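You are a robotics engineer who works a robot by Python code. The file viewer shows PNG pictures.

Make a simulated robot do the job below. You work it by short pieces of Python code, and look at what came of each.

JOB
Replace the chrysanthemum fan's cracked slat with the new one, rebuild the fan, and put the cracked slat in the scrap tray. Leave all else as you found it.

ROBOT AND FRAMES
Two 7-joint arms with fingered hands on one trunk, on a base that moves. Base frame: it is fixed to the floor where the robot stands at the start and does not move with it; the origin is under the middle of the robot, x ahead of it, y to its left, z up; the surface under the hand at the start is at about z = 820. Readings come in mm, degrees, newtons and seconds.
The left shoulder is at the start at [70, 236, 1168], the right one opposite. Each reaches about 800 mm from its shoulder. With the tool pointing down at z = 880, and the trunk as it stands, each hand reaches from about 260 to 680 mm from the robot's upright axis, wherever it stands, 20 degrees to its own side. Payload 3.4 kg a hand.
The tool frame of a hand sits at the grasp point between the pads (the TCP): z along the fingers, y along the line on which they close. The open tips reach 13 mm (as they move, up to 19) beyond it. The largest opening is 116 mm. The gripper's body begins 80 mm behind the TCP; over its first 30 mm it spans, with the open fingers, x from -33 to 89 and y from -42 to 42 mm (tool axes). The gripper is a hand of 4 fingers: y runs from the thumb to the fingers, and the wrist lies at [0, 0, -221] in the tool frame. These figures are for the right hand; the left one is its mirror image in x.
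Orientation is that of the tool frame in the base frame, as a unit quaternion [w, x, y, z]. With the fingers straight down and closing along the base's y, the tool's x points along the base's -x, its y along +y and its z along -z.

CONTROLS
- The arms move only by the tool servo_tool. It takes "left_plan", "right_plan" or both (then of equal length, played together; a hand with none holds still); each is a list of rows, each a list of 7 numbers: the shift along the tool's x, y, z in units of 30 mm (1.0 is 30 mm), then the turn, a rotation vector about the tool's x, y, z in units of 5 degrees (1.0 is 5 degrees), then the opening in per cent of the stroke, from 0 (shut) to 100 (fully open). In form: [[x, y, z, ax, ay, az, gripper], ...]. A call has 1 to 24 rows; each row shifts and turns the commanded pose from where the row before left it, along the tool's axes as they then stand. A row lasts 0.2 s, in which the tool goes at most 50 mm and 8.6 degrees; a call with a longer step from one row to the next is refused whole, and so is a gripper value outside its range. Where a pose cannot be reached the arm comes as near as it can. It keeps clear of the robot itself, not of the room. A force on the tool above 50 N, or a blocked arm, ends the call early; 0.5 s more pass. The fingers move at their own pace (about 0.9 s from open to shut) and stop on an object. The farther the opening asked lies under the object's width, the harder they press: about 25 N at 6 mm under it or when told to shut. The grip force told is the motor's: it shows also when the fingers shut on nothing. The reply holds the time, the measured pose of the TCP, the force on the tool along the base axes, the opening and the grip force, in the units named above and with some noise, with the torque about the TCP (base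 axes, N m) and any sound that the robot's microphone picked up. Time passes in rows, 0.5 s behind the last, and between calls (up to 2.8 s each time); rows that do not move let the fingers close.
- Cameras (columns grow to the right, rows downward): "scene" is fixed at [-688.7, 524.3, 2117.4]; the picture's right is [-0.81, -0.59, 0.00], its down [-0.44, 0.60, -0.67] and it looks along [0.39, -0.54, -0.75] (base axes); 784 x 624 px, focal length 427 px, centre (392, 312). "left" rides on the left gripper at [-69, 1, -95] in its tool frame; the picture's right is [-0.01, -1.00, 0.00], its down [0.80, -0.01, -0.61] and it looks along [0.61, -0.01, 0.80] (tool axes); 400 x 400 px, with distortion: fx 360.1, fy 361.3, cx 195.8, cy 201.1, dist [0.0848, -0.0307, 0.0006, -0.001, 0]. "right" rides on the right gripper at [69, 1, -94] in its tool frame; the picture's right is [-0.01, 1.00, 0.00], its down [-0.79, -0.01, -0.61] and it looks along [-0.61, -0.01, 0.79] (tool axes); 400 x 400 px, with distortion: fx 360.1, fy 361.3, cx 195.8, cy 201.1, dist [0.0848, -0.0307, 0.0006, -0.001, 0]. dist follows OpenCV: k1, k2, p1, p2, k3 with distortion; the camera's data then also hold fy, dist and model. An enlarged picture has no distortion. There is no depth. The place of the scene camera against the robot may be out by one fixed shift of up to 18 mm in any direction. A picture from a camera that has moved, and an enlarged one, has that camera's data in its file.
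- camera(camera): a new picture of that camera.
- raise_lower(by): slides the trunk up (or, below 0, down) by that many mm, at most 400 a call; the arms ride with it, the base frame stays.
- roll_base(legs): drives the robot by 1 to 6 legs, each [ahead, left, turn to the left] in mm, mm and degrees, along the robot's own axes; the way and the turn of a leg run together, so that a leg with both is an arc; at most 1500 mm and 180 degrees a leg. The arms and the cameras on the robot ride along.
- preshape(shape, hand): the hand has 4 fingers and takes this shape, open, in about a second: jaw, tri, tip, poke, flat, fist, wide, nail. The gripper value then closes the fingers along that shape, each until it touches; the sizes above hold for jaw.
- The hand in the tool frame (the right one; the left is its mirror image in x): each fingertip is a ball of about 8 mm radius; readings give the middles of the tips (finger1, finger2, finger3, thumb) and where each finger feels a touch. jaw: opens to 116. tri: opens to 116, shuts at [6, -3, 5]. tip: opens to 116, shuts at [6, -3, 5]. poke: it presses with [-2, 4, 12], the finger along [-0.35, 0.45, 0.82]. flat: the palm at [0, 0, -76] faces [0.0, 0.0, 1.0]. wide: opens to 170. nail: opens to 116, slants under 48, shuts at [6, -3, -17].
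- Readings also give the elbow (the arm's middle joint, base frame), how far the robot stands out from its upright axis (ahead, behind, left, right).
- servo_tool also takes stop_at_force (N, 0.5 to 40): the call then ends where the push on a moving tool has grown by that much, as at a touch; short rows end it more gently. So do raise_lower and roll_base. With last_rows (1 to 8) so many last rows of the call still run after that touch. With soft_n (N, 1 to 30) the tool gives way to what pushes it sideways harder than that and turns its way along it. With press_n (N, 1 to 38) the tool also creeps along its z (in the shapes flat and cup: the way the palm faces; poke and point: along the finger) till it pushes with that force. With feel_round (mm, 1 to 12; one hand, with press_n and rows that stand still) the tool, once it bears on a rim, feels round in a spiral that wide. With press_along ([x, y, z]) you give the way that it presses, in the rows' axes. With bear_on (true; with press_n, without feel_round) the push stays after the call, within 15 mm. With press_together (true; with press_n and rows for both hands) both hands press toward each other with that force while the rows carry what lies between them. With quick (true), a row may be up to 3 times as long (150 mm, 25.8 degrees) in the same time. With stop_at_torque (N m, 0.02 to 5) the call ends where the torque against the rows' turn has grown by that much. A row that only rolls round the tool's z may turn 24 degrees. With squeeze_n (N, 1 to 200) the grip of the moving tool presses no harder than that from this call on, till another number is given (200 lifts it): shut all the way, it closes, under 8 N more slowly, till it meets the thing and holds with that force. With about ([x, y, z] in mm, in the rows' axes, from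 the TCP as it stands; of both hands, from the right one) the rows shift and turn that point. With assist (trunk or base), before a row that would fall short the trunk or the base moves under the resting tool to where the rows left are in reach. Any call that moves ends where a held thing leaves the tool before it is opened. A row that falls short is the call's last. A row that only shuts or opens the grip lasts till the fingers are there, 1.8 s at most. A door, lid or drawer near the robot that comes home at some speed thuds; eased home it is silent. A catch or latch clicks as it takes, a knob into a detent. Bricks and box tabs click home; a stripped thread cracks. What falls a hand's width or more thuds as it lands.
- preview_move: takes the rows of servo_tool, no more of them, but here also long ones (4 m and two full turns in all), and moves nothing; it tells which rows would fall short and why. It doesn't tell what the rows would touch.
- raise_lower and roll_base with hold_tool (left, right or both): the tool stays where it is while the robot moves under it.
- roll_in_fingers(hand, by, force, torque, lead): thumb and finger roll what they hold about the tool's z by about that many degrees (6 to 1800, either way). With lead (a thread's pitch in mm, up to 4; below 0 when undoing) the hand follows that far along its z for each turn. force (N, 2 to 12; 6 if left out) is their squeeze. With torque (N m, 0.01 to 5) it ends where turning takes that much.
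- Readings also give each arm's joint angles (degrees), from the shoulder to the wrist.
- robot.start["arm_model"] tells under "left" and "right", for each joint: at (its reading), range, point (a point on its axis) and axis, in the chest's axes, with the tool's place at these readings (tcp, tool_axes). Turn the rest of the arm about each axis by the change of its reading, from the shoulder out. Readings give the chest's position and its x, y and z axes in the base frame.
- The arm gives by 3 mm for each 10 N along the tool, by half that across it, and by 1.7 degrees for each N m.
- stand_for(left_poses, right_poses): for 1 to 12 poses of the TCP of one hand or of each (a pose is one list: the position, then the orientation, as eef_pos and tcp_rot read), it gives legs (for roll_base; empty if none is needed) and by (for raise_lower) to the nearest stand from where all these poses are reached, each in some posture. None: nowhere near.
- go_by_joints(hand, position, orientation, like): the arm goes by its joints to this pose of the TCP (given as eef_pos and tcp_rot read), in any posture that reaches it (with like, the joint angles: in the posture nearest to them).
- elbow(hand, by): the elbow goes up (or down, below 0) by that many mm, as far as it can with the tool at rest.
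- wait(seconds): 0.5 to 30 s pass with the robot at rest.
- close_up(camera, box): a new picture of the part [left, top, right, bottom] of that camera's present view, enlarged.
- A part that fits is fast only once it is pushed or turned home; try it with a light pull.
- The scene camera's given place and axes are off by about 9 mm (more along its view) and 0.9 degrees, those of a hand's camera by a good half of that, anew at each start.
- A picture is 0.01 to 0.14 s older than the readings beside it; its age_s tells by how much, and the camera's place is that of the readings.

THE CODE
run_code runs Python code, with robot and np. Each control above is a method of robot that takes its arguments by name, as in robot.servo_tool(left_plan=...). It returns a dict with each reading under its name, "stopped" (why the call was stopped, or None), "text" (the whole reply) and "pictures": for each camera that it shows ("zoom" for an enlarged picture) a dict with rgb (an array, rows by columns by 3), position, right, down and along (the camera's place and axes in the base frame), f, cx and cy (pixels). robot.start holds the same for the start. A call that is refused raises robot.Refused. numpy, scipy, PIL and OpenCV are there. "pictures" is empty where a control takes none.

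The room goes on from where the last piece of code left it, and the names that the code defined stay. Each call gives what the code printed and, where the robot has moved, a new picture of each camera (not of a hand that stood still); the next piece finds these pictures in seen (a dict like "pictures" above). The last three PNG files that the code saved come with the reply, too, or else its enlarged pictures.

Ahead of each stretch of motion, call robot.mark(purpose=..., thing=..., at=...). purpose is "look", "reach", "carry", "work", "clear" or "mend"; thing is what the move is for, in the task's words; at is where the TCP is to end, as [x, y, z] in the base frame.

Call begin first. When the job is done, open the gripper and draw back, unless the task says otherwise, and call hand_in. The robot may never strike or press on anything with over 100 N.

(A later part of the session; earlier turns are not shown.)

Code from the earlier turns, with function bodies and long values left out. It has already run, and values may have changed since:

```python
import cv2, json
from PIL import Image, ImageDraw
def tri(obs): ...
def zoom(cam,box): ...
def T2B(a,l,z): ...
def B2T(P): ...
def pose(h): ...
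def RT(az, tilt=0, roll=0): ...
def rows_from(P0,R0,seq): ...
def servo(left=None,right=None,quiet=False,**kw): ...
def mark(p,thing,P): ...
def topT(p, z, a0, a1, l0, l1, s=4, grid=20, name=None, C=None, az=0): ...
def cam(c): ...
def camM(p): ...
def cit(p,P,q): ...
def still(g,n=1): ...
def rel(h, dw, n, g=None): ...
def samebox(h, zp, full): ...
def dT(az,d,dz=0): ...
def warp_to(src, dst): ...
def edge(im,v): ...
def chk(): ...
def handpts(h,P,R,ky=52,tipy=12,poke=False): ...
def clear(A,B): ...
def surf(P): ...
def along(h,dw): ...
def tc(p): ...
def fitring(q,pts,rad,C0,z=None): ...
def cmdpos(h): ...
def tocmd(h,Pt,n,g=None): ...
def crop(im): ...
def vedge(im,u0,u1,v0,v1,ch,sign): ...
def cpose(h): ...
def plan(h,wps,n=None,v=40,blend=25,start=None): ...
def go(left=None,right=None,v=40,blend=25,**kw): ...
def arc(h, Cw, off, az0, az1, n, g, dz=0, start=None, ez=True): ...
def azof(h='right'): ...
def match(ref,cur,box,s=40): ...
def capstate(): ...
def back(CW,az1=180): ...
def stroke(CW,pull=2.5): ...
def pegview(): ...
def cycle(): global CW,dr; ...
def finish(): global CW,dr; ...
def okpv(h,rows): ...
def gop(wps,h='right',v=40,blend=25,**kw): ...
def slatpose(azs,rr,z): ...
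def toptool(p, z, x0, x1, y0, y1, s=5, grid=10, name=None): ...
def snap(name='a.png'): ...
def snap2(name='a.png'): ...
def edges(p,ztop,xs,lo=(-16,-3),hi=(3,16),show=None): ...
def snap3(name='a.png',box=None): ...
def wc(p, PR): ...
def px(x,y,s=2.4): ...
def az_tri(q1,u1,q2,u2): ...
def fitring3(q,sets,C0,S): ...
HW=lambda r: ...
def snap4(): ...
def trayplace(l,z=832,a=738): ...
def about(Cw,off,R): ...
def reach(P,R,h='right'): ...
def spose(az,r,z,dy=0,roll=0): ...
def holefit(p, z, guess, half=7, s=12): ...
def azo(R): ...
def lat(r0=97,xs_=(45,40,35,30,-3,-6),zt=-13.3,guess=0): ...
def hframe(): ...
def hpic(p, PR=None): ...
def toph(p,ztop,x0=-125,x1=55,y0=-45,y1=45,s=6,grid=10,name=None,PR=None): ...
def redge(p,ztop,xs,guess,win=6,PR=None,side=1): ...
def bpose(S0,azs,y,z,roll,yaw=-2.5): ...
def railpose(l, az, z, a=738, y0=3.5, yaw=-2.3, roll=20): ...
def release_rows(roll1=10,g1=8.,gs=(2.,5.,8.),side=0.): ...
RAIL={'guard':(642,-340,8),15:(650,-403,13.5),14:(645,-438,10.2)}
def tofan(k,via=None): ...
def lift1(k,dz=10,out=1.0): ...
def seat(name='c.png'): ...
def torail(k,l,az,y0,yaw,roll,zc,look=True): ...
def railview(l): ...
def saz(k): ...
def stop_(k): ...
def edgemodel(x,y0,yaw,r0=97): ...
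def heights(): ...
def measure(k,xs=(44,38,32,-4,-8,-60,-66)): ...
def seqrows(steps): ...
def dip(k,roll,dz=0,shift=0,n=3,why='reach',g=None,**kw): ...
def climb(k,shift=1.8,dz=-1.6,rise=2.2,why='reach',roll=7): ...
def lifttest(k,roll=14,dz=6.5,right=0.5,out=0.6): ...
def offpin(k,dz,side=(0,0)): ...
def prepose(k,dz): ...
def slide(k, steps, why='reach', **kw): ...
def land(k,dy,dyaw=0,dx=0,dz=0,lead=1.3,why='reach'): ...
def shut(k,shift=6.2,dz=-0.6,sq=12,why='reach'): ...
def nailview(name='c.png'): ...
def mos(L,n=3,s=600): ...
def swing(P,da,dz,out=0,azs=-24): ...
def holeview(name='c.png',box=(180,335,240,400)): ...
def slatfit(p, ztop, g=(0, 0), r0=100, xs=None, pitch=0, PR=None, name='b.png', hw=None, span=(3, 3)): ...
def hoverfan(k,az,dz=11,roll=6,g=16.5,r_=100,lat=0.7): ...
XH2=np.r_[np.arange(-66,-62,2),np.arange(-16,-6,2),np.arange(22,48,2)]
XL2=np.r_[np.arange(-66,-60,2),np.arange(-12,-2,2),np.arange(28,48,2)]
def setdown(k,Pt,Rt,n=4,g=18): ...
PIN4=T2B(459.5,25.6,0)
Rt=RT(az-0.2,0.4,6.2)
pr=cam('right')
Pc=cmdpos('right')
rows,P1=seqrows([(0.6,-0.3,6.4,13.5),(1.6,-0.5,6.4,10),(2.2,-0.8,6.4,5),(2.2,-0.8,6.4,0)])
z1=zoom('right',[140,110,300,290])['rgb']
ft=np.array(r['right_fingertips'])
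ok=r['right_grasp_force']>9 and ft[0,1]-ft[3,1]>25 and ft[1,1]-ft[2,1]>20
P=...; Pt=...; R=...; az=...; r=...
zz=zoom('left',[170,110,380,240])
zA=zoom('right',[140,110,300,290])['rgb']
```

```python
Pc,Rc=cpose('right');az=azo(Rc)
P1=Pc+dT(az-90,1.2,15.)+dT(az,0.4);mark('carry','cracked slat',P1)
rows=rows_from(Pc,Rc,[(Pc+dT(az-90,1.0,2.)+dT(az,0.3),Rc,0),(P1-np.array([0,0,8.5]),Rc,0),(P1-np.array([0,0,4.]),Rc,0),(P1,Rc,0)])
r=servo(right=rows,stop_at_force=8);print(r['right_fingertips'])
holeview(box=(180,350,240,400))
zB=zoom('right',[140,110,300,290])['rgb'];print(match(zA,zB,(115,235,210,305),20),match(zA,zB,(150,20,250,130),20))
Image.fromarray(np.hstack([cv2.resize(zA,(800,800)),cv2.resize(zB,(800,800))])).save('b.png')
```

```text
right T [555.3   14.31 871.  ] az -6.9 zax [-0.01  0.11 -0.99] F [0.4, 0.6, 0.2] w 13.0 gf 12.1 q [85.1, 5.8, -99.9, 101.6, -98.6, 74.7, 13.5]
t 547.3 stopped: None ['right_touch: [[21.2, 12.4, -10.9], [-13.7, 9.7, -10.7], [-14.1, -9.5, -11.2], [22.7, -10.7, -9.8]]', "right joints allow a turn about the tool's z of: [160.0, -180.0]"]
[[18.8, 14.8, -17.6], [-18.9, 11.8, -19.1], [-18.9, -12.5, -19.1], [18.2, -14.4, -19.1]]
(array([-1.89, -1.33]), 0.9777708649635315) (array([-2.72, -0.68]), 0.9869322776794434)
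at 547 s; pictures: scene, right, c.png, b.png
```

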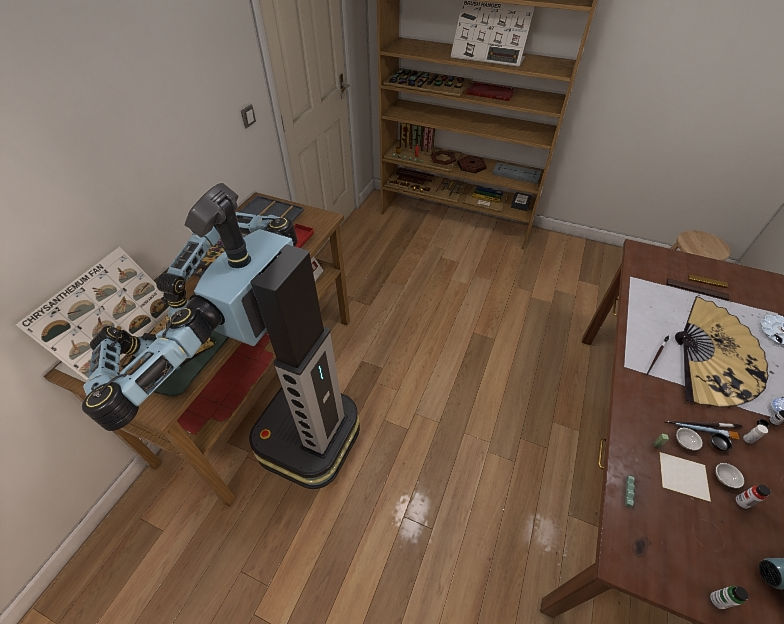

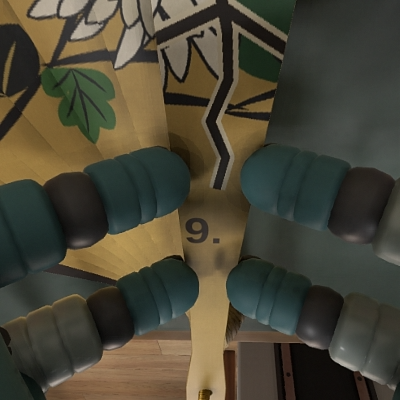

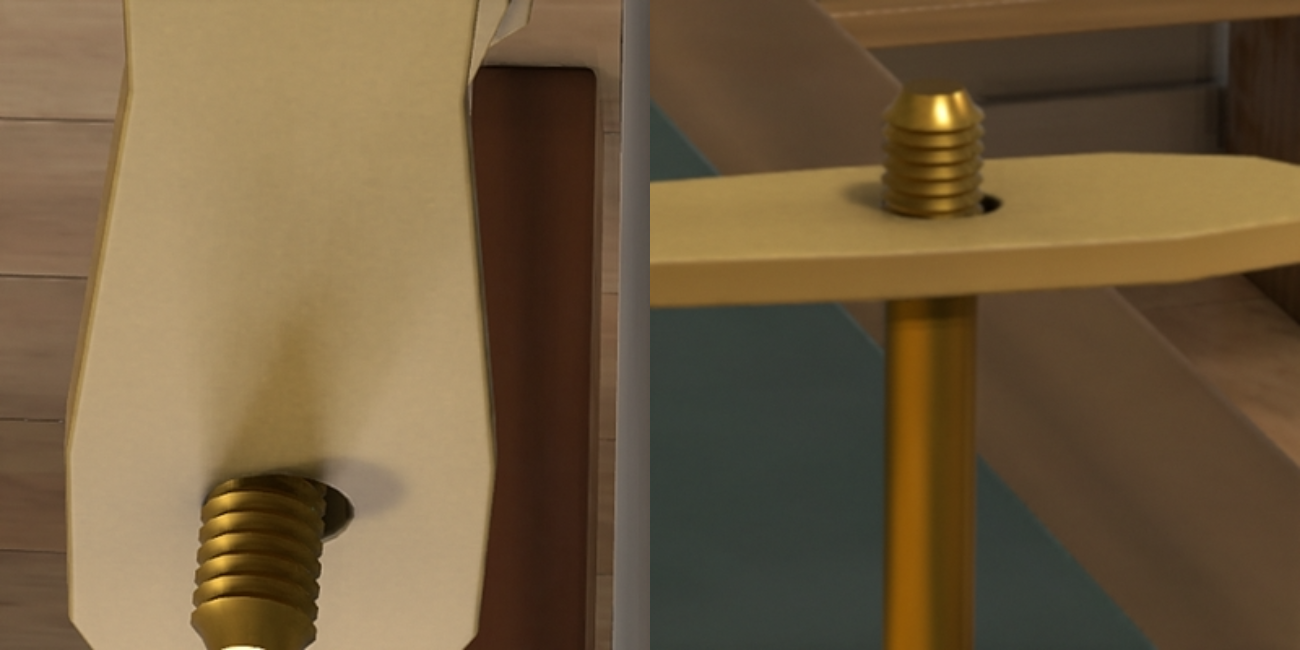

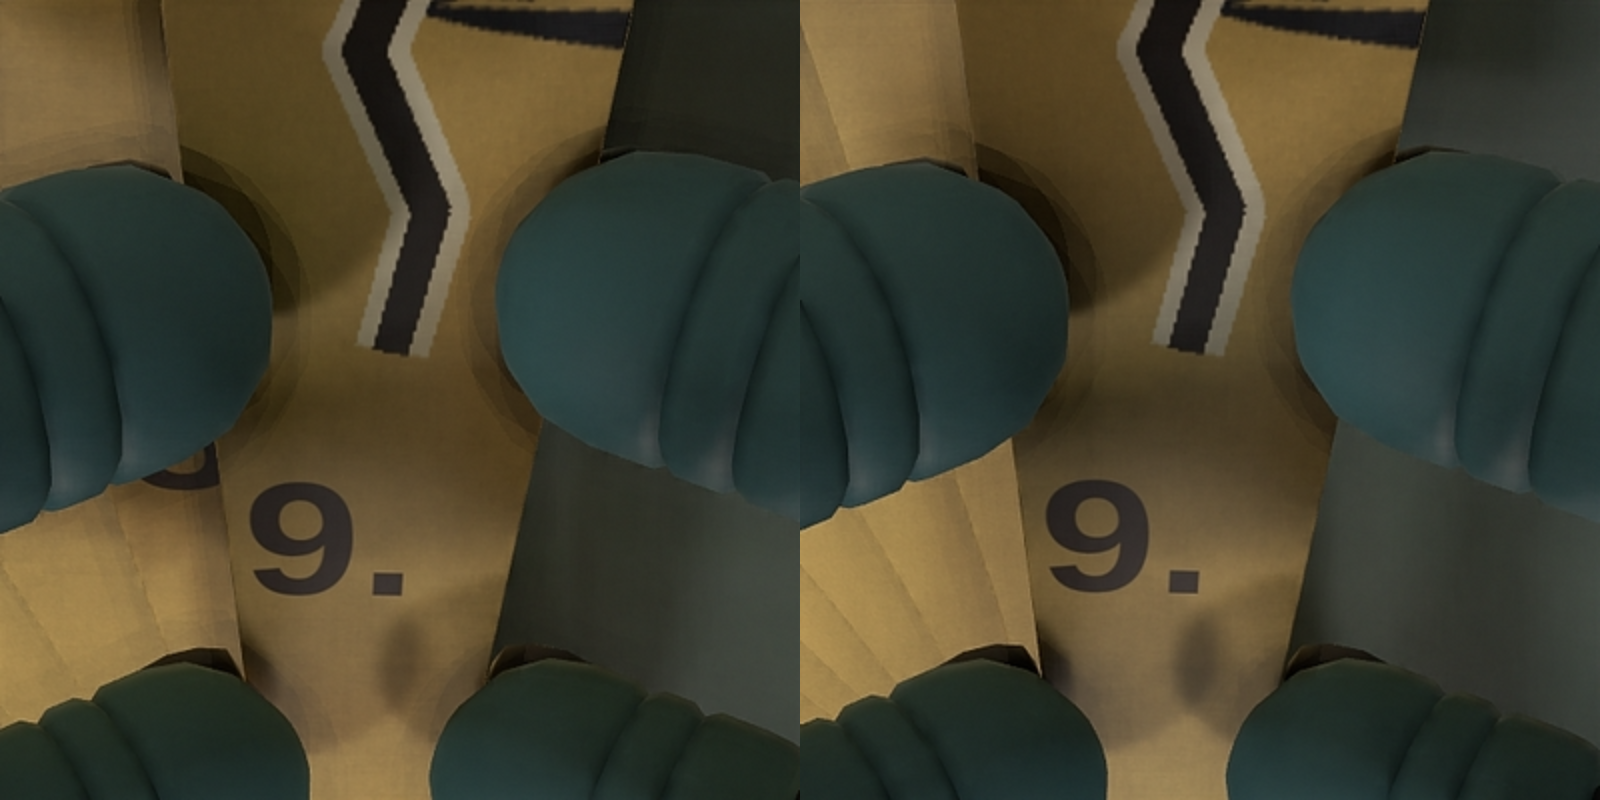

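```python
Pc,Rc=cpose('right')
for a,l,ro,ti in ((731,-658,0,0),(731,-658,1.5,0),(729,-657,1,1),(731,-658,3,1),(729,-656,2,0.5)):
    Pt=T2B(a,l,823.5);Rt=RT(0,ti,ro)
    rows=rows_from(Pc,Rc,[(T2B(630,-150,918),RT(-5,0,5),0),(T2B(715,-600,880),RT(0,0,3),0),(Pt+np.array([0,0,12.]),Rt,0),(Pt,Rt,0)])
    print(a,l,ro,ti,robot.preview_move(right_plan=rows)['text'][:140].split('\n')[0])
z=zoom('right',[180,350,240,400]);print(fitring3(hpic(z),[([(208,505),(353,512),(280,473),(335,487),(340,533)],3.15)],[-100,0,-12],650/400))
```

```text
731 -658 0 0 every row is in reach
731 -658 1.5 0 right hand would fall short: row 4 (row 4: the arm is stretched; short by 13.0 mm and 0.0 degrees; the last pose is in reach with the trunk 
729 -657 1 1 every row is in reach
731 -658 3 1 right hand would fall short: row 4 (row 4: the arm is stretched; short by 7.0 mm and 0.0 degrees; the last pose is in reach with the trunk m
729 -656 2 0.5 every row is in reach
[(np.float64(0.0), array([-107.7,   -0.7,   -9.7,    3.9,   -2.4])), (np.float64(0.0), array([-107.7,   -0.7,   -9.7,    3.9,   -2.4]))]
at 547 s; pictures: scene, 1492_zoom.png
```

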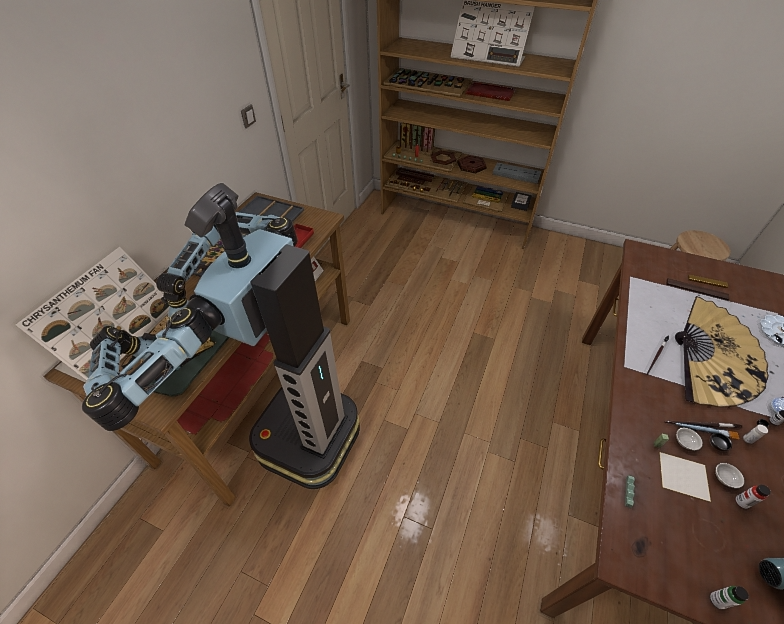

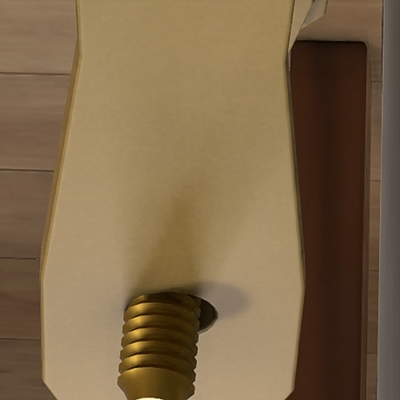

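```python
Pc,Rc=cpose('right');az=azo(Rc)
Pt=T2B(730,-657,823.8);Rt=RT(-0.5,0.5,0.8);mark('carry','cracked slat',Pt)
P1=Pc+dT(az-90,-0.7,12.)+dT(az,0.7)
rows0=rows_from(Pc,Rc,[(P1-np.array([0,0,10.]),Rc,0),(P1-np.array([0,0,5.5]),Rc,0),(P1,Rc,0)])
wp=[(P1+np.array([0,0,20.]),Rc,0),(T2B(630,-150,916),RT(-5,0,5),0),(T2B(715,-605,878),RT(-1,0,1.5),0),(Pt+np.array([0,0,12.]),Rt,0)]
rows=plan('right',wp,v=42,blend=14,start=(P1,Rc));print(len(rows),okpv('right',rows0+rows))
r=servo(right=rows0+rows)
print(r['right_fingertips']);railview(-640)
```

```text
22 True
right T [ 728.12 -659.72  834.8 ] az -0.5 zax [ 0.    0.02 -1.  ] F [0.4, -1.0, -0.4] w 12.6 gf 11.7 q [77.1, 48.3, -96.0, 21.2, -77.3, 76.5, -118.2]
t 553.6 stopped: None ['right_touch: [[21.3, 12.3, -11.4], [-13.8, 8.0, -12.1], [-13.8, -10.3, -9.7], [22.2, -12.5, -9.8]]', "right joints allow a turn about the tool's z of: [290.0, -50.0]"]
[[19.1, 13.0, -17.3], [-19.1, 10.3, -19.7], [-19.0, -12.0, -18.4], [18.8, -14.1, -17.7]]
at 554 s; pictures: scene, right, a.png, b.png
```

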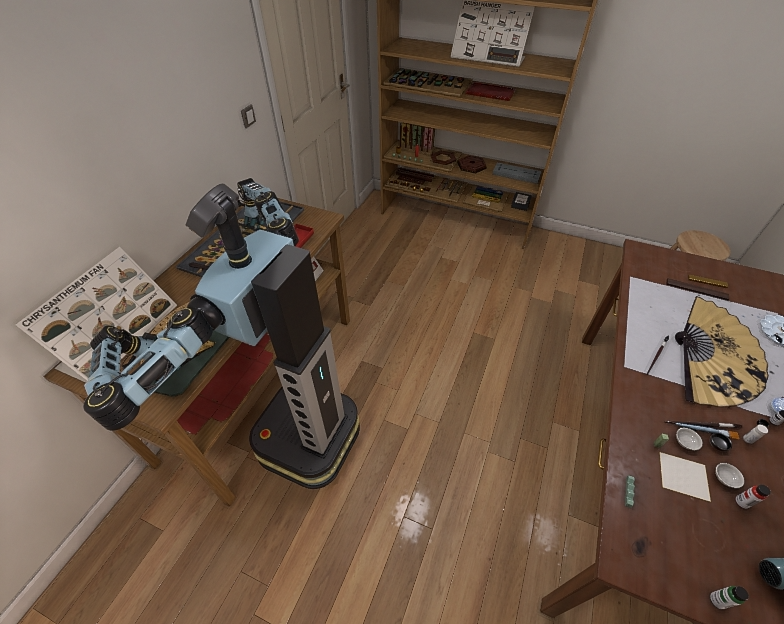

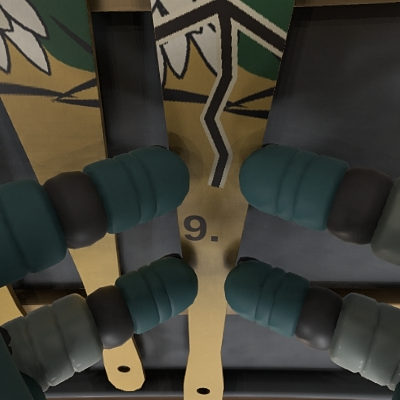

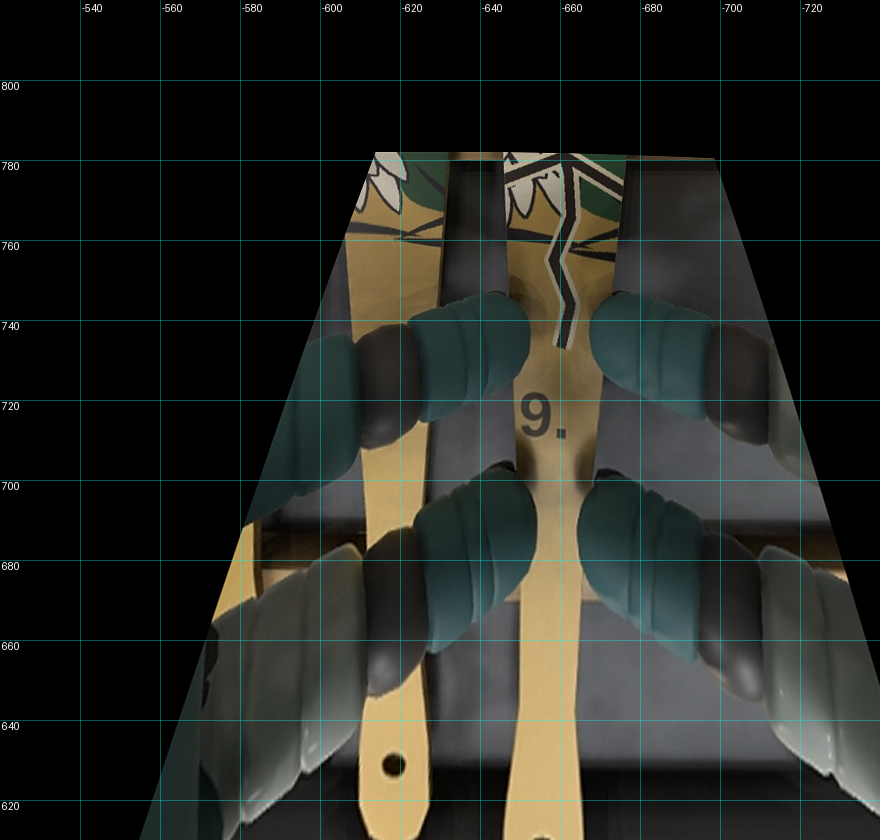

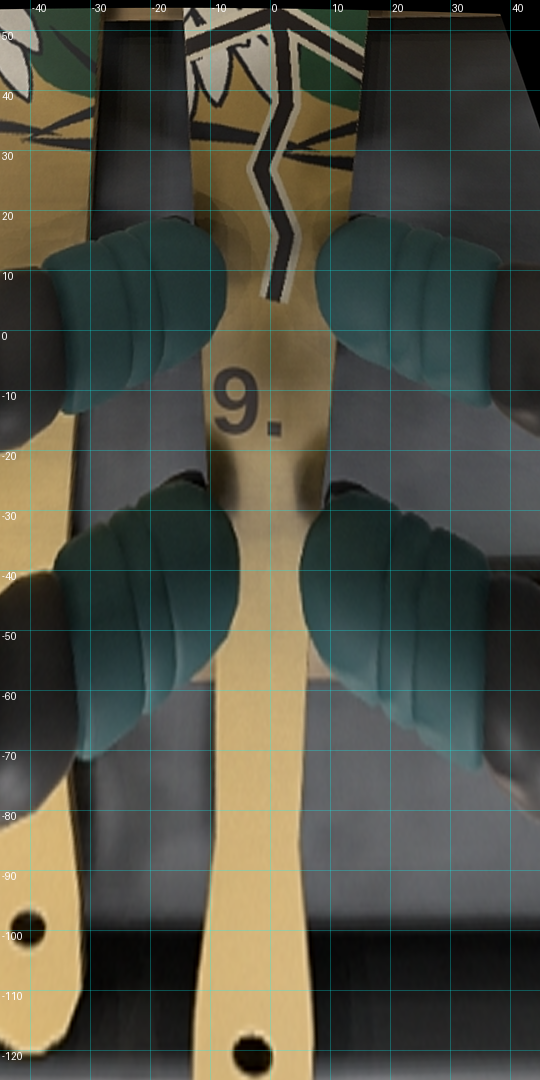

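```python
Pt=T2B(729.5,-656.5,823.9);Rt=RT(-0.3,0.6,0.6)
print(okpv('right',plan('right',[(Pt,Rt,0)],n=4)))
r=setdown('cracked',Pt,Rt)
railview(-640)
```

```text
True
right T [ 730.56 -657.5   824.9 ] az -0.2 zax [ 0.01  0.01 -1.  ] F [0.3, 0.4, 2.1] w 12.6 gf 11.9 q [75.7, 46.4, -95.6, 18.3, -76.8, 75.3, -119.7]
t 554.8 stopped: None ['right_touch: [[21.6, 11.2, -10.1], [-13.6, 7.9, -11.8], [-13.3, -9.6, -9.5], [23.3, -11.0, -9.9]]', "right joints allow a turn about the tool's z of: [290.0, -50.0]"]
[[19.1, 13.0, -17.3], [-19.1, 10.3, -19.7], [-19.6, -11.8, -18.7], [18.8, -14.1, -17.7]]
right T [ 729.3  -657.22  837.6 ] az -0.2 zax [ 0.01  0.01 -1.  ] F [0.2, 1.0, -0.3] w 19.8 gf 0.1 q [78.1, 50.7, -96.5, 26.4, -78.4, 76.0, -115.7]
t 557.5 stopped: None ["right joints allow a turn about the tool's z of: [290.0, -50.0]"]
[[18.4, 18.1, -17.9], [-19.1, 18.9, -17.9], [-19.3, -18.1, -16.9], [18.7, -17.9, -17.5]]
at 558 s; pictures: scene, right, a.png, b.png
```

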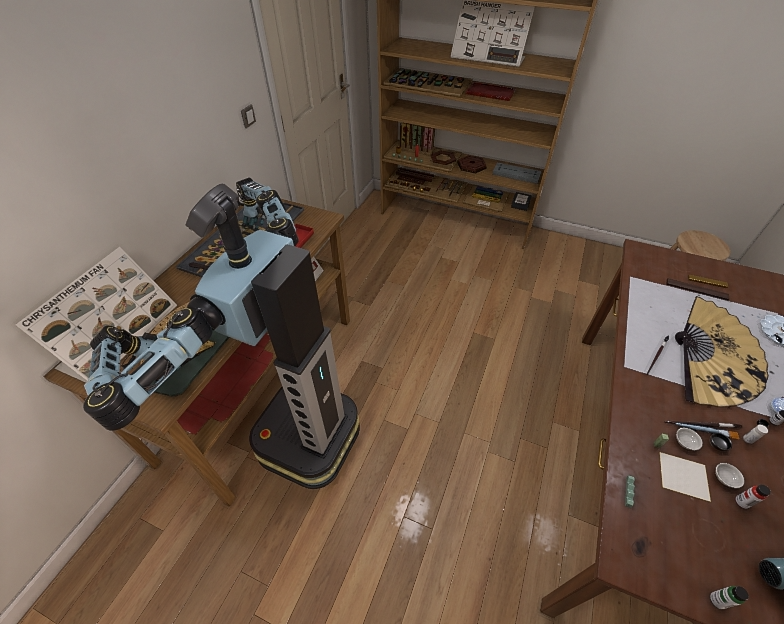

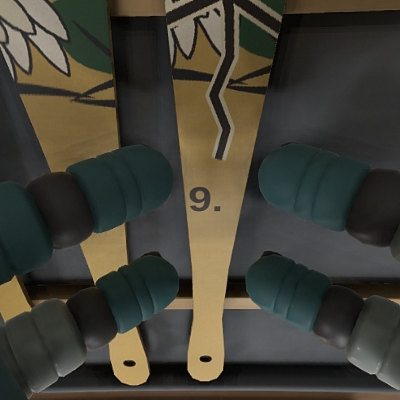

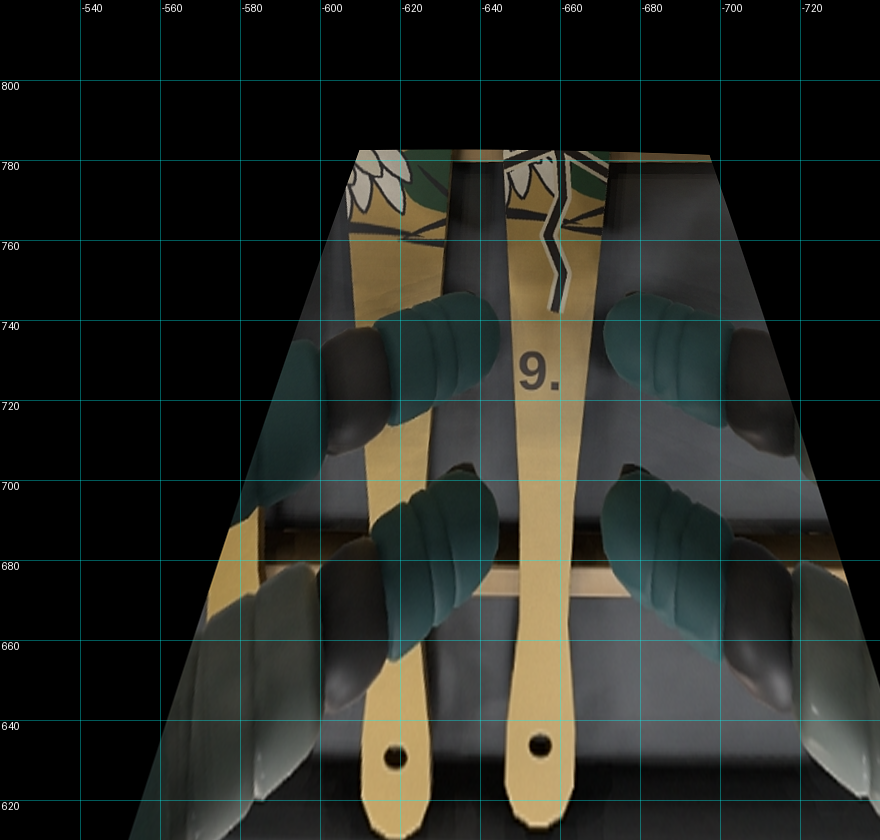

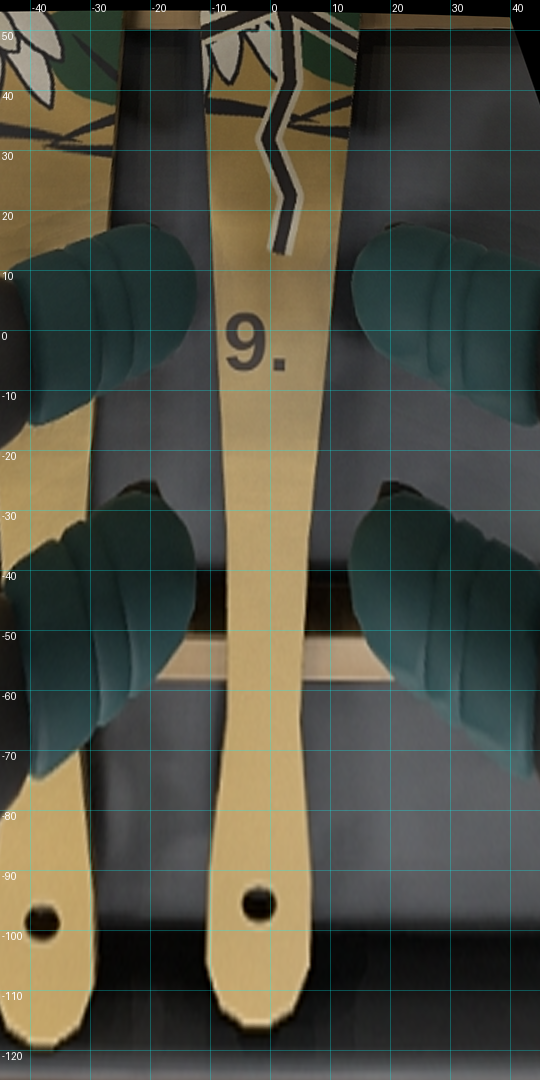

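```python
RAIL['cracked']=(633.5,-655,-1.6);RAIL['new']=(630.5,-618.8,-0.1)
def cmdact():
    P,R=pose('right');az=azo(R);d=cmdpos('right')-P;v=np.array([d@dT(az,1),d@dT(az-90,1),d[2]]);print('cmd-act (out,right,up)',v.round(1));return v
def railgrasp(k,r_=97):
    a,l,az=RAIL[k];return T2B(a,l,823.)+dT(az,r_),RT(az)
def holeat(p,ztop,guess=(-97,0)):
    # centre of the dark hole in the level hand frame
    s=8;im=toph(p,ztop,guess[0]-9,guess[0]+9,guess[1]-7,guess[1]+7,s,0).astype(float).sum(2);ref=np.percentile(im,80)
    m=(im<0.62*ref).astype('u1');n,lab,st,ce=cv2.connectedComponentsWithStats(m)
    i=min(range(1,n),key=lambda i:abs(st[i,4]-31*s*s)+np.hypot(ce[i,0]-7*s,ce[i,1]-9*s)*20)
    x,y=guess[0]+9-(ce[i,1]+.5)/s,guess[1]-7+(ce[i,0]+.5)/s;print('hole x %.1f y %.1f area %.0f'%(x,y,st[i,4]/s/s));return x,y
Pg,Rg=railgrasp('new');mark('reach','new slat',Pg)
Ph=Pg+np.array([0,0,10.]);P,R=cpose('right')
r=gop([(P*0.3+Ph*0.7+np.array([0,0,4.]),Rg,19),(Ph,Rg,19)],v=18,blend=8)
print(r['right_fingertips'])
XR=np.r_[np.arange(-70,-64,2),np.arange(-16,-6,2),np.arange(22,48,2)]
pr=cam('right');f=slatfit(pr,836.8,xs=XR,r0=97);h=holeat(pr,836.8);ca=cmdact()
```

```text
right T [ 727.21 -620.27  833.4 ] az -0.2 zax [-0.  0. -1.] F [-0.6, 0.7, 0.8] w 22.2 gf 0.0 q [79.7, 58.2, -98.2, 46.9, -82.1, 73.8, -102.3]
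t 558.6 stopped: None ["right joints allow a turn about the tool's z of: [270.0, -70.0]"]
[[18.7, 19.2, -16.7], [-20.3, 18.9, -18.0], [-19.8, -18.5, -17.4], [19.2, -18.4, -16.6]]
centre y0 -0.41 yaw -0.32 width scale 0.967 score 102
hole x -96.9 y -0.1 area 28
cmd-act (out,right,up) [ 0.3 -1.6 -0.3]
at 559 s; pictures: scene, right, b.png
```

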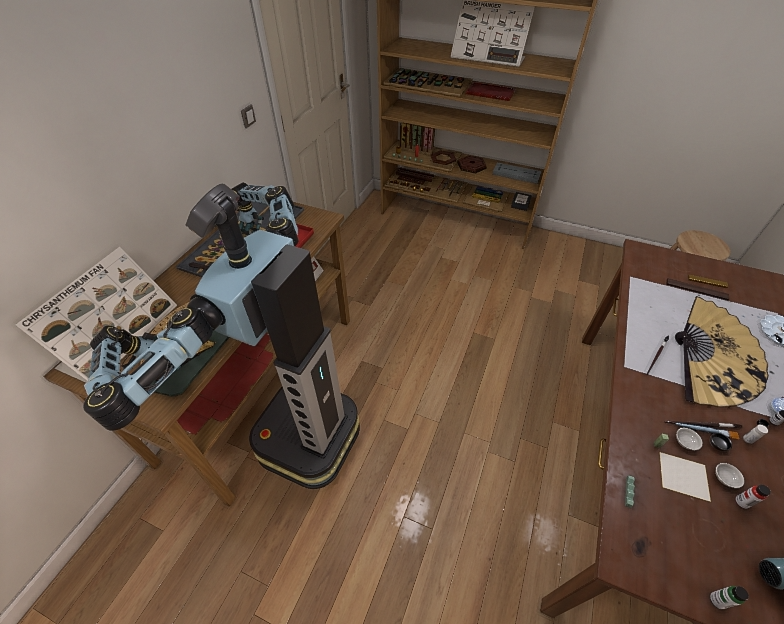

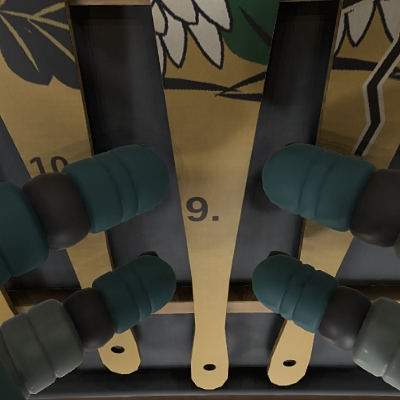

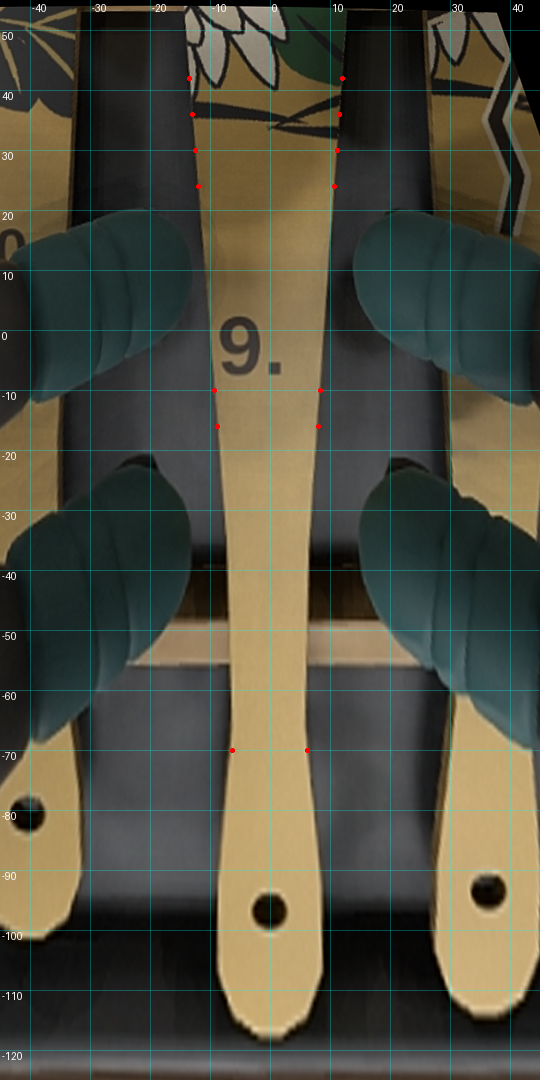

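```python
def railshut(k,f,ca,zc=821.3,dx=0,g0=19,sq=12,side=0,thing=None):
    P,R=pose('right');az=azo(R);Rt=RT(az-f[1]);thing=thing or 'slat %s'%k
    Pt=P*np.array([1,1,0])+dT(az-90,f[0]+0.4*ca[1]+side,zc)+dT(az,dx);mark('reach',thing,Pt)
    seq=[(Pt+np.array([0,0,7.]),Rt,g0),(Pt+np.array([0,0,2.5]),Rt,g0),(Pt,Rt,g0),(Pt,Rt,15),(Pt,Rt,10),(Pt,Rt,0)]
    r=servo(right=rows_from(*cpose('right'),seq)+still(0,2),squeeze_n=sq);print(r['right_fingertips']);heights()
    z1=zoom('right',[140,110,300,290]);Image.fromarray(cv2.resize(z1['rgb'],(800,800))).save('c.png');cmdact();return r
r=railshut('new',f,ca,thing='new slat')
pr=cam('right');f2=slatfit(pr,836.8,xs=np.r_[np.arange(-66,-58,2),np.arange(-12,-4,2),np.arange(28,48,2)],r0=97)
```

```text
right T [ 725.69 -619.73  822.5 ] az 0.4 zax [ 0.01 -0.   -1.  ] F [-1.1, 0.1, 4.1] w 13.8 gf 11.4 q [78.3, 57.6, -98.1, 46.1, -82.0, 72.2, -103.1]
t 561.1 stopped: None ['right_touch: [[22.2, 10.7, -11.0], [-14.2, 9.8, -11.1], [-13.5, -7.7, -10.9], [22.0, -12.1, -10.9]]', "right joints allow a turn about the tool's z of: [270.0, -70.0]"]
[[18.2, 14.2, -19.5], [-19.4, 11.3, -19.9], [-18.8, -11.2, -18.9], [18.9, -13.7, -19.2]]
tips (y,z): [(14.1, 842.2), (11.2, 842.3), (-11.3, 841.2), (-13.8, 841.8)]
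cmd-act (out,right,up) [ 1.7  0.5 -1.6]
centre y0 -0.68 yaw -0.65 width scale 1.000 score 54
at 561 s; pictures: scene, right, c.png, b.png
```

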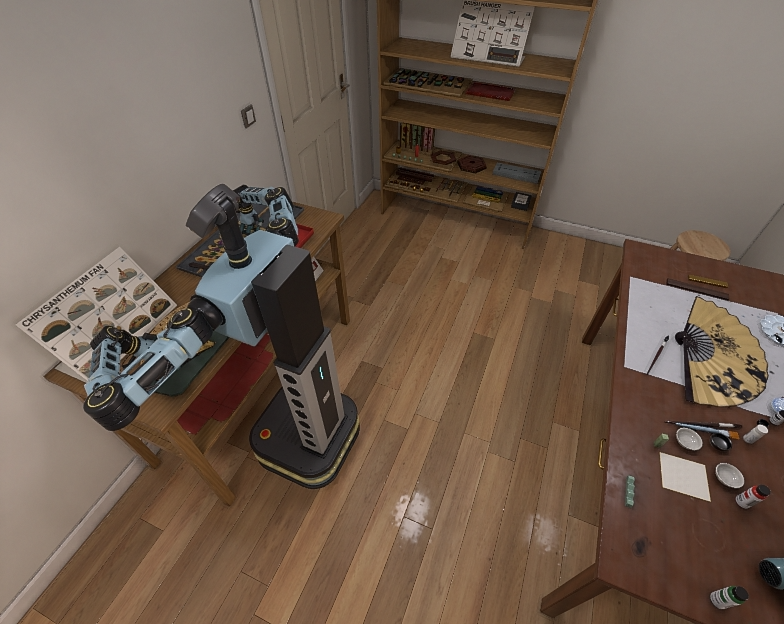

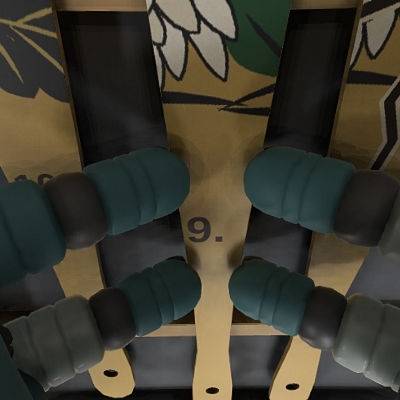

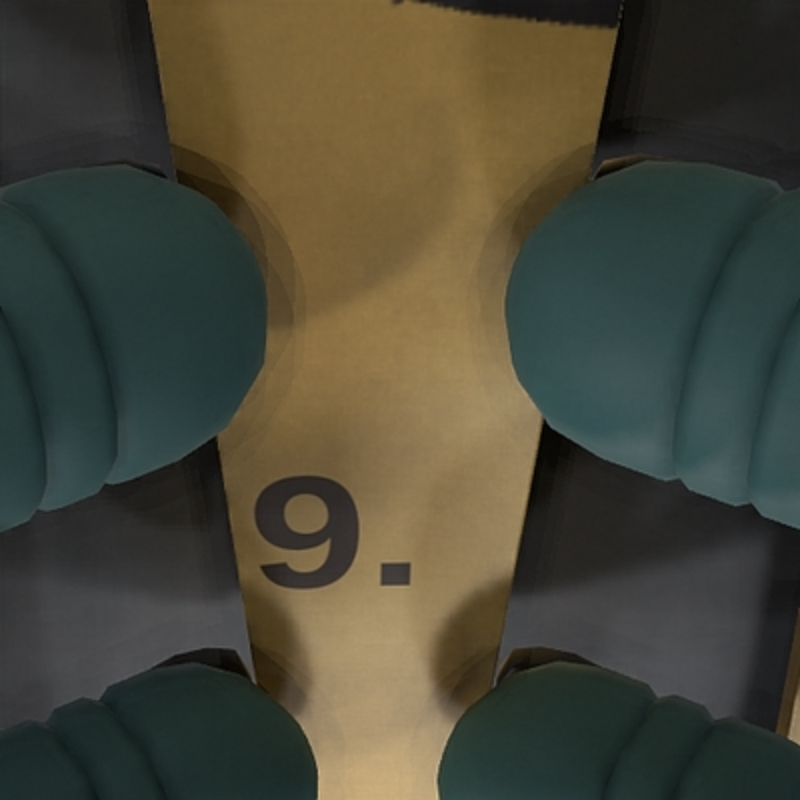

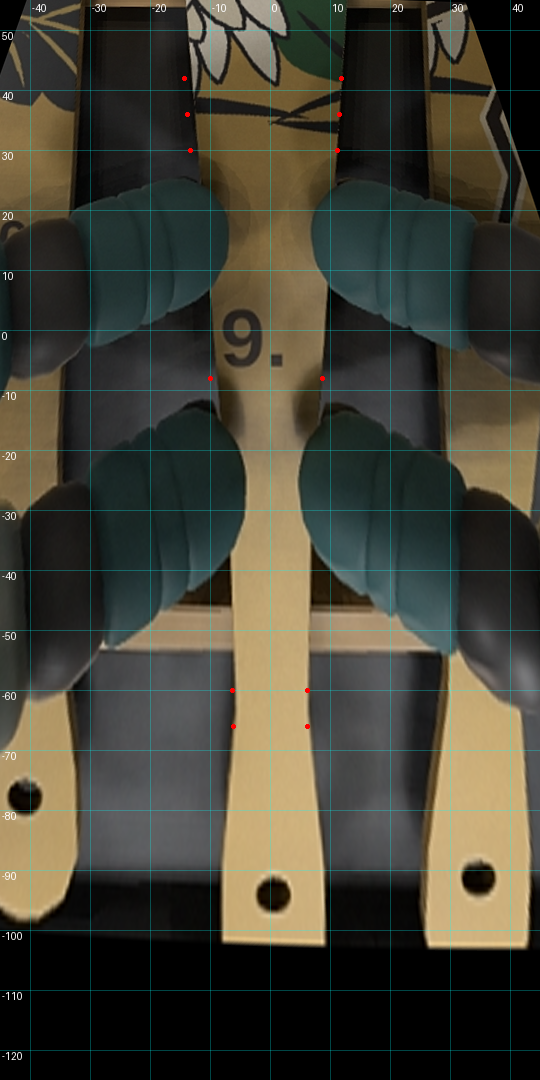

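```python
def held(r):
    ft=np.array(r['right_fingertips']);return r['right_grasp_force']>4 and ft[0,1]-ft[3,1]>22 and ft[1,1]-ft[2,1]>17
def liftcheck(thing,dz=10):
    Pc,Rc=cpose('right');P=pose('right')[0];Pt=Pc*np.array([1,1,0])+np.array([0,0,P[2]+dz]);mark('carry',thing,Pt)
    z0=zoom('right',[140,110,300,290])['rgb']
    r=servo(right=plan('right',[(Pt,Rc,0)],n=3));z1=zoom('right',[140,110,300,290])['rgb']
    m=match(z0,z1,(125,200,245,310),30);print(r['right_fingertips'],m)
    Image.fromarray(np.hstack([cv2.resize(z0,(700,700)),cv2.resize(z1,(700,700))])).save('a.png')
    return held(r) and np.abs(m[0]).max()<9 and m[1]>0.85
def pinpose(hole,yaw,az,ztop,side=0,pin=None,tilt=0,roll=0):
    # hand pose that puts the hole (tool frame) on the pin, the slat along az, its top at ztop
    pin=PIN4 if pin is None else pin;R=RT(az+yaw,tilt,roll)
    return pin*np.array([1,1,0])+dT(az-90,side,ztop)-R@np.array(hole),R
def topin(thing,hole,yaw,az,zt=899.,side=12.5):
    P,R=cpose('right');Ps,Rs=pinpose(hole,yaw,az,zt,side);mark('carry',thing,pinpose(hole,yaw,az,866)[0]);Tp=B2T(P)
    a0=azo(R);a1=azo(Rs)
    return gop([(T2B(Tp[0]-8,Tp[1]+25,880),R,0),(T2B(640,-200,912),RT(a0+0.6*(a1-a0)),0),(Ps+dT(az-90,28,12),Rs,0),(Ps,Rs,0)],v=42,blend=30)
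def pinview(box=(150,340,240,400)):
    z1=zoom('right',box);z2=zoom('left',[170,172,230,232])
    Image.fromarray(np.hstack([cv2.resize(z1['rgb'],(800,800)),cv2.resize(z2['rgb'],(800,800))])).save('c.png');return z1,z2
PIN4=T2B(460,27,0);HOLE=np.array([-95.5,0.4,-13]);YW=-0.5
ok=liftcheck('new slat');print(ok)
if ok:
    r=topin('new slat',HOLE,YW,-8.0);print(r['right_fingertips']);z1,z2=pinview();cmdact()
```

```text
right T [ 726.43 -619.18  833.2 ] az 0.4 zax [ 0. -0. -1.] F [0.0, 0.1, 0.1] w 13.8 gf 12.6 q [79.6, 58.3, -98.1, 47.4, -82.6, 73.5, -102.4]
t 562.1 stopped: None ['right_touch: [[21.7, 11.6, -11.2], [-13.5, 9.0, -11.2], [-14.7, -8.2, -11.0], [22.3, -10.6, -11.1]]', "right joints allow a turn about the tool's z of: [270.0, -70.0]"]
[[18.2, 14.2, -19.5], [-19.4, 11.3, -19.9], [-18.8, -11.2, -18.9], [18.9, -13.7, -19.2]] (array([ 0.05, -0.1 ]), 0.9966905117034912)
True
right T [555.17   2.76 888.8 ] az -8.6 zax [-0.    0.01 -1.  ] F [-0.1, 0.3, 0.4] w 13.4 gf 12.5 q [87.9, 3.9, -98.3, 100.0, -93.8, 81.6, 14.7]
t 567.2 stopped: None ['right_touch: [[22.5, 11.4, -10.2], [-14.2, 8.6, -11.5], [-13.7, -8.6, -11.1], [22.8, -10.9, -10.0]]', "right joints allow a turn about the tool's z of: [160.0, -180.0]"]
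[[18.2, 14.2, -19.5], [-19.2, 11.8, -19.5], [-19.4, -12.0, -19.2], [18.9, -13.7, -19.2]]
cmd-act (out,right,up) [ 0.   1.1 -1.1]
at 567 s; pictures: scene, right, a.png, c.png
```

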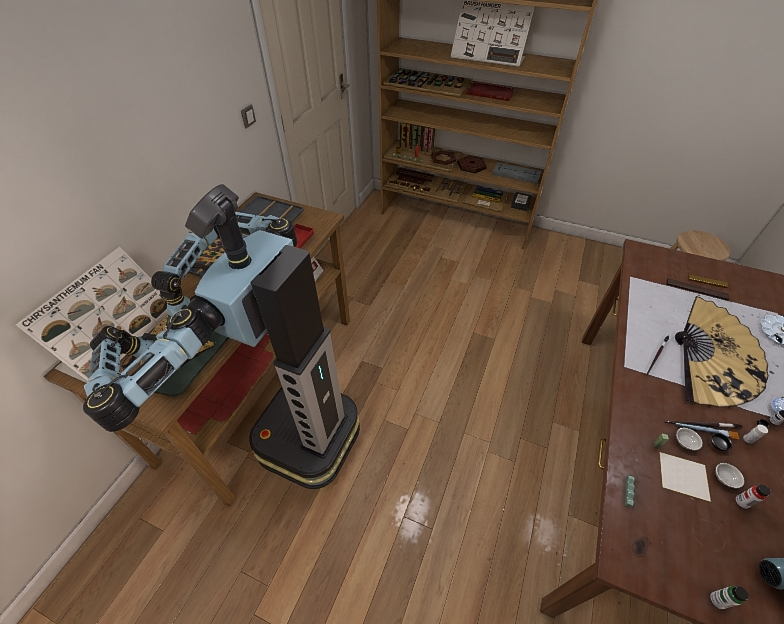

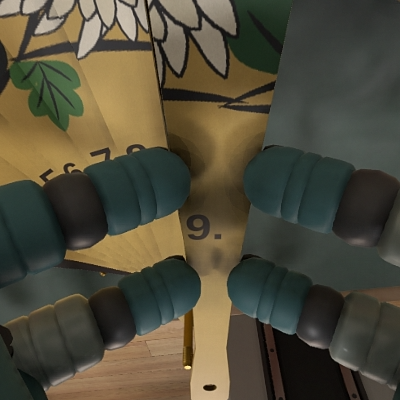

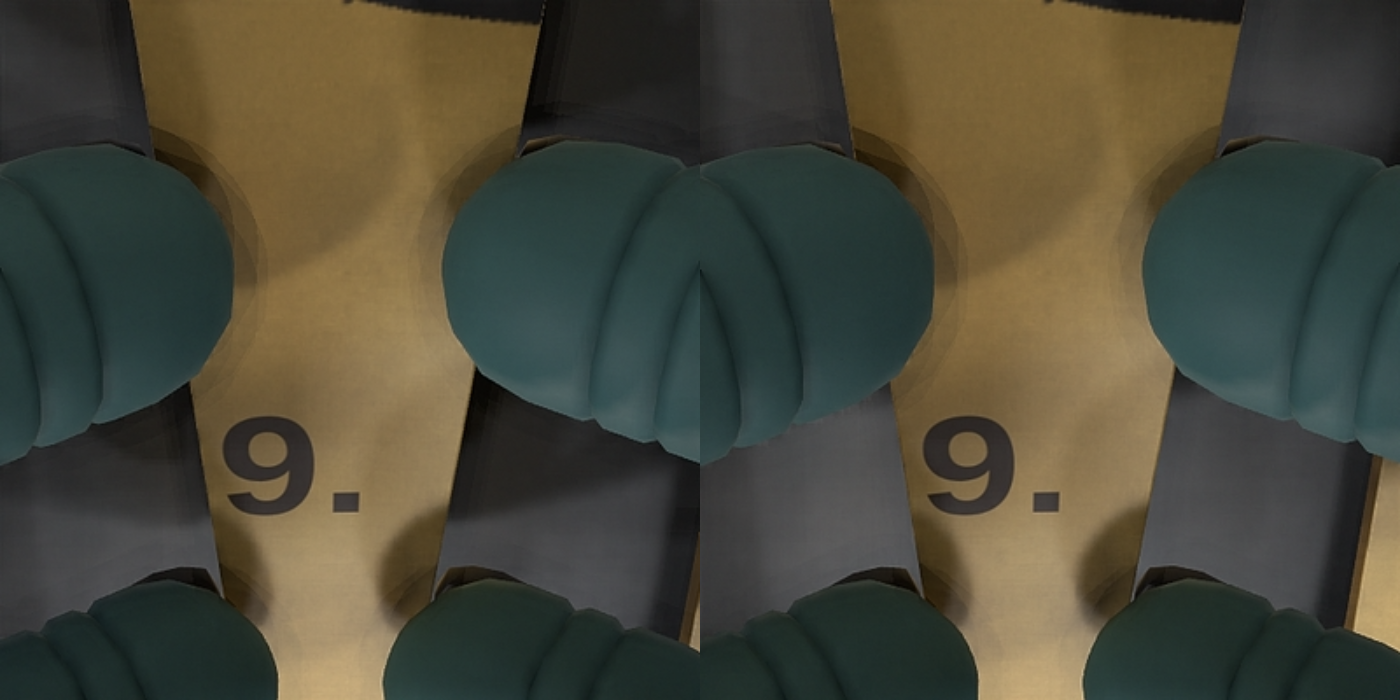

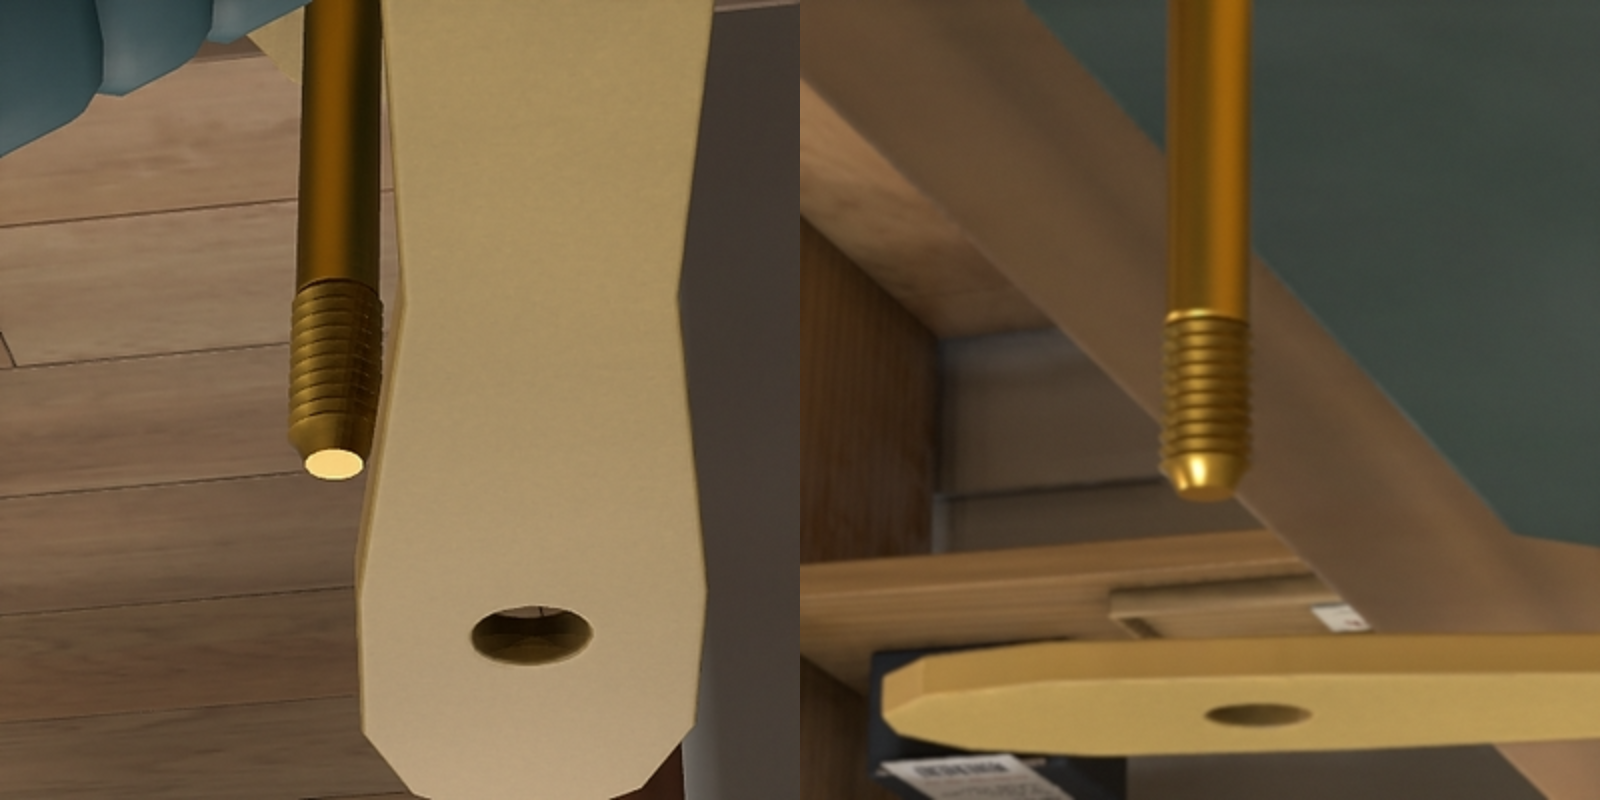

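```python
def tri2(z1,z2,a,b):
    P,res=tri([(wc(z1,pose('right')),a[0]/2-.5,a[1]/2-.5),(z2,(b[0]-800)/2-.5,b[1]/2-.5)]);return P,res
def offs(z1,z2,pr_,pl_,hr_,hl_):
    Pp,r1=tri2(z1,z2,pr_,pl_);Ph,r2=tri2(z1,z2,hr_,hl_);P,R=pose('right');az=azo(R);d=Pp-Ph
    print('pin',B2T(Pp),r1,'hole',B2T(Ph),r2,'tool',(R.T@(Ph-P)).round(1),'pin-hole out %.1f right %.1f up %.1f'%(d@dT(az,1),d@dT(az-90,1),d[2]));return Pp,Ph
Pp,Ph=offs(z1,z2,(334,464),(1205,491),(532,635),(1258,714))
pr=cam('right');P,R=pose('right');XH3=np.r_[np.arange(-92,-62,2),np.arange(-12,-4,2),np.arange(28,48,2)]
f=slatfit(pr,P[2]+12.6,xs=XH3,r0=95)
q=wc(pr,pose('right'));topT(q,857.5,90,150,-30,40,10,5,'a.png',C=B2T(Pp)[:2],az=0)
```

```text
pin [461.53  27.19 892.52] [0.33, 0.33] hole [461.4   17.1  901.93] [0.45, 0.45] tool [-94.9  -0.3 -13. ] pin-hole out -1.4 right -10.0 up -9.4
centre y0 -2.75 yaw -1.90 width scale 1.077 score 57
at 567 s; pictures: b.png, a.png
```

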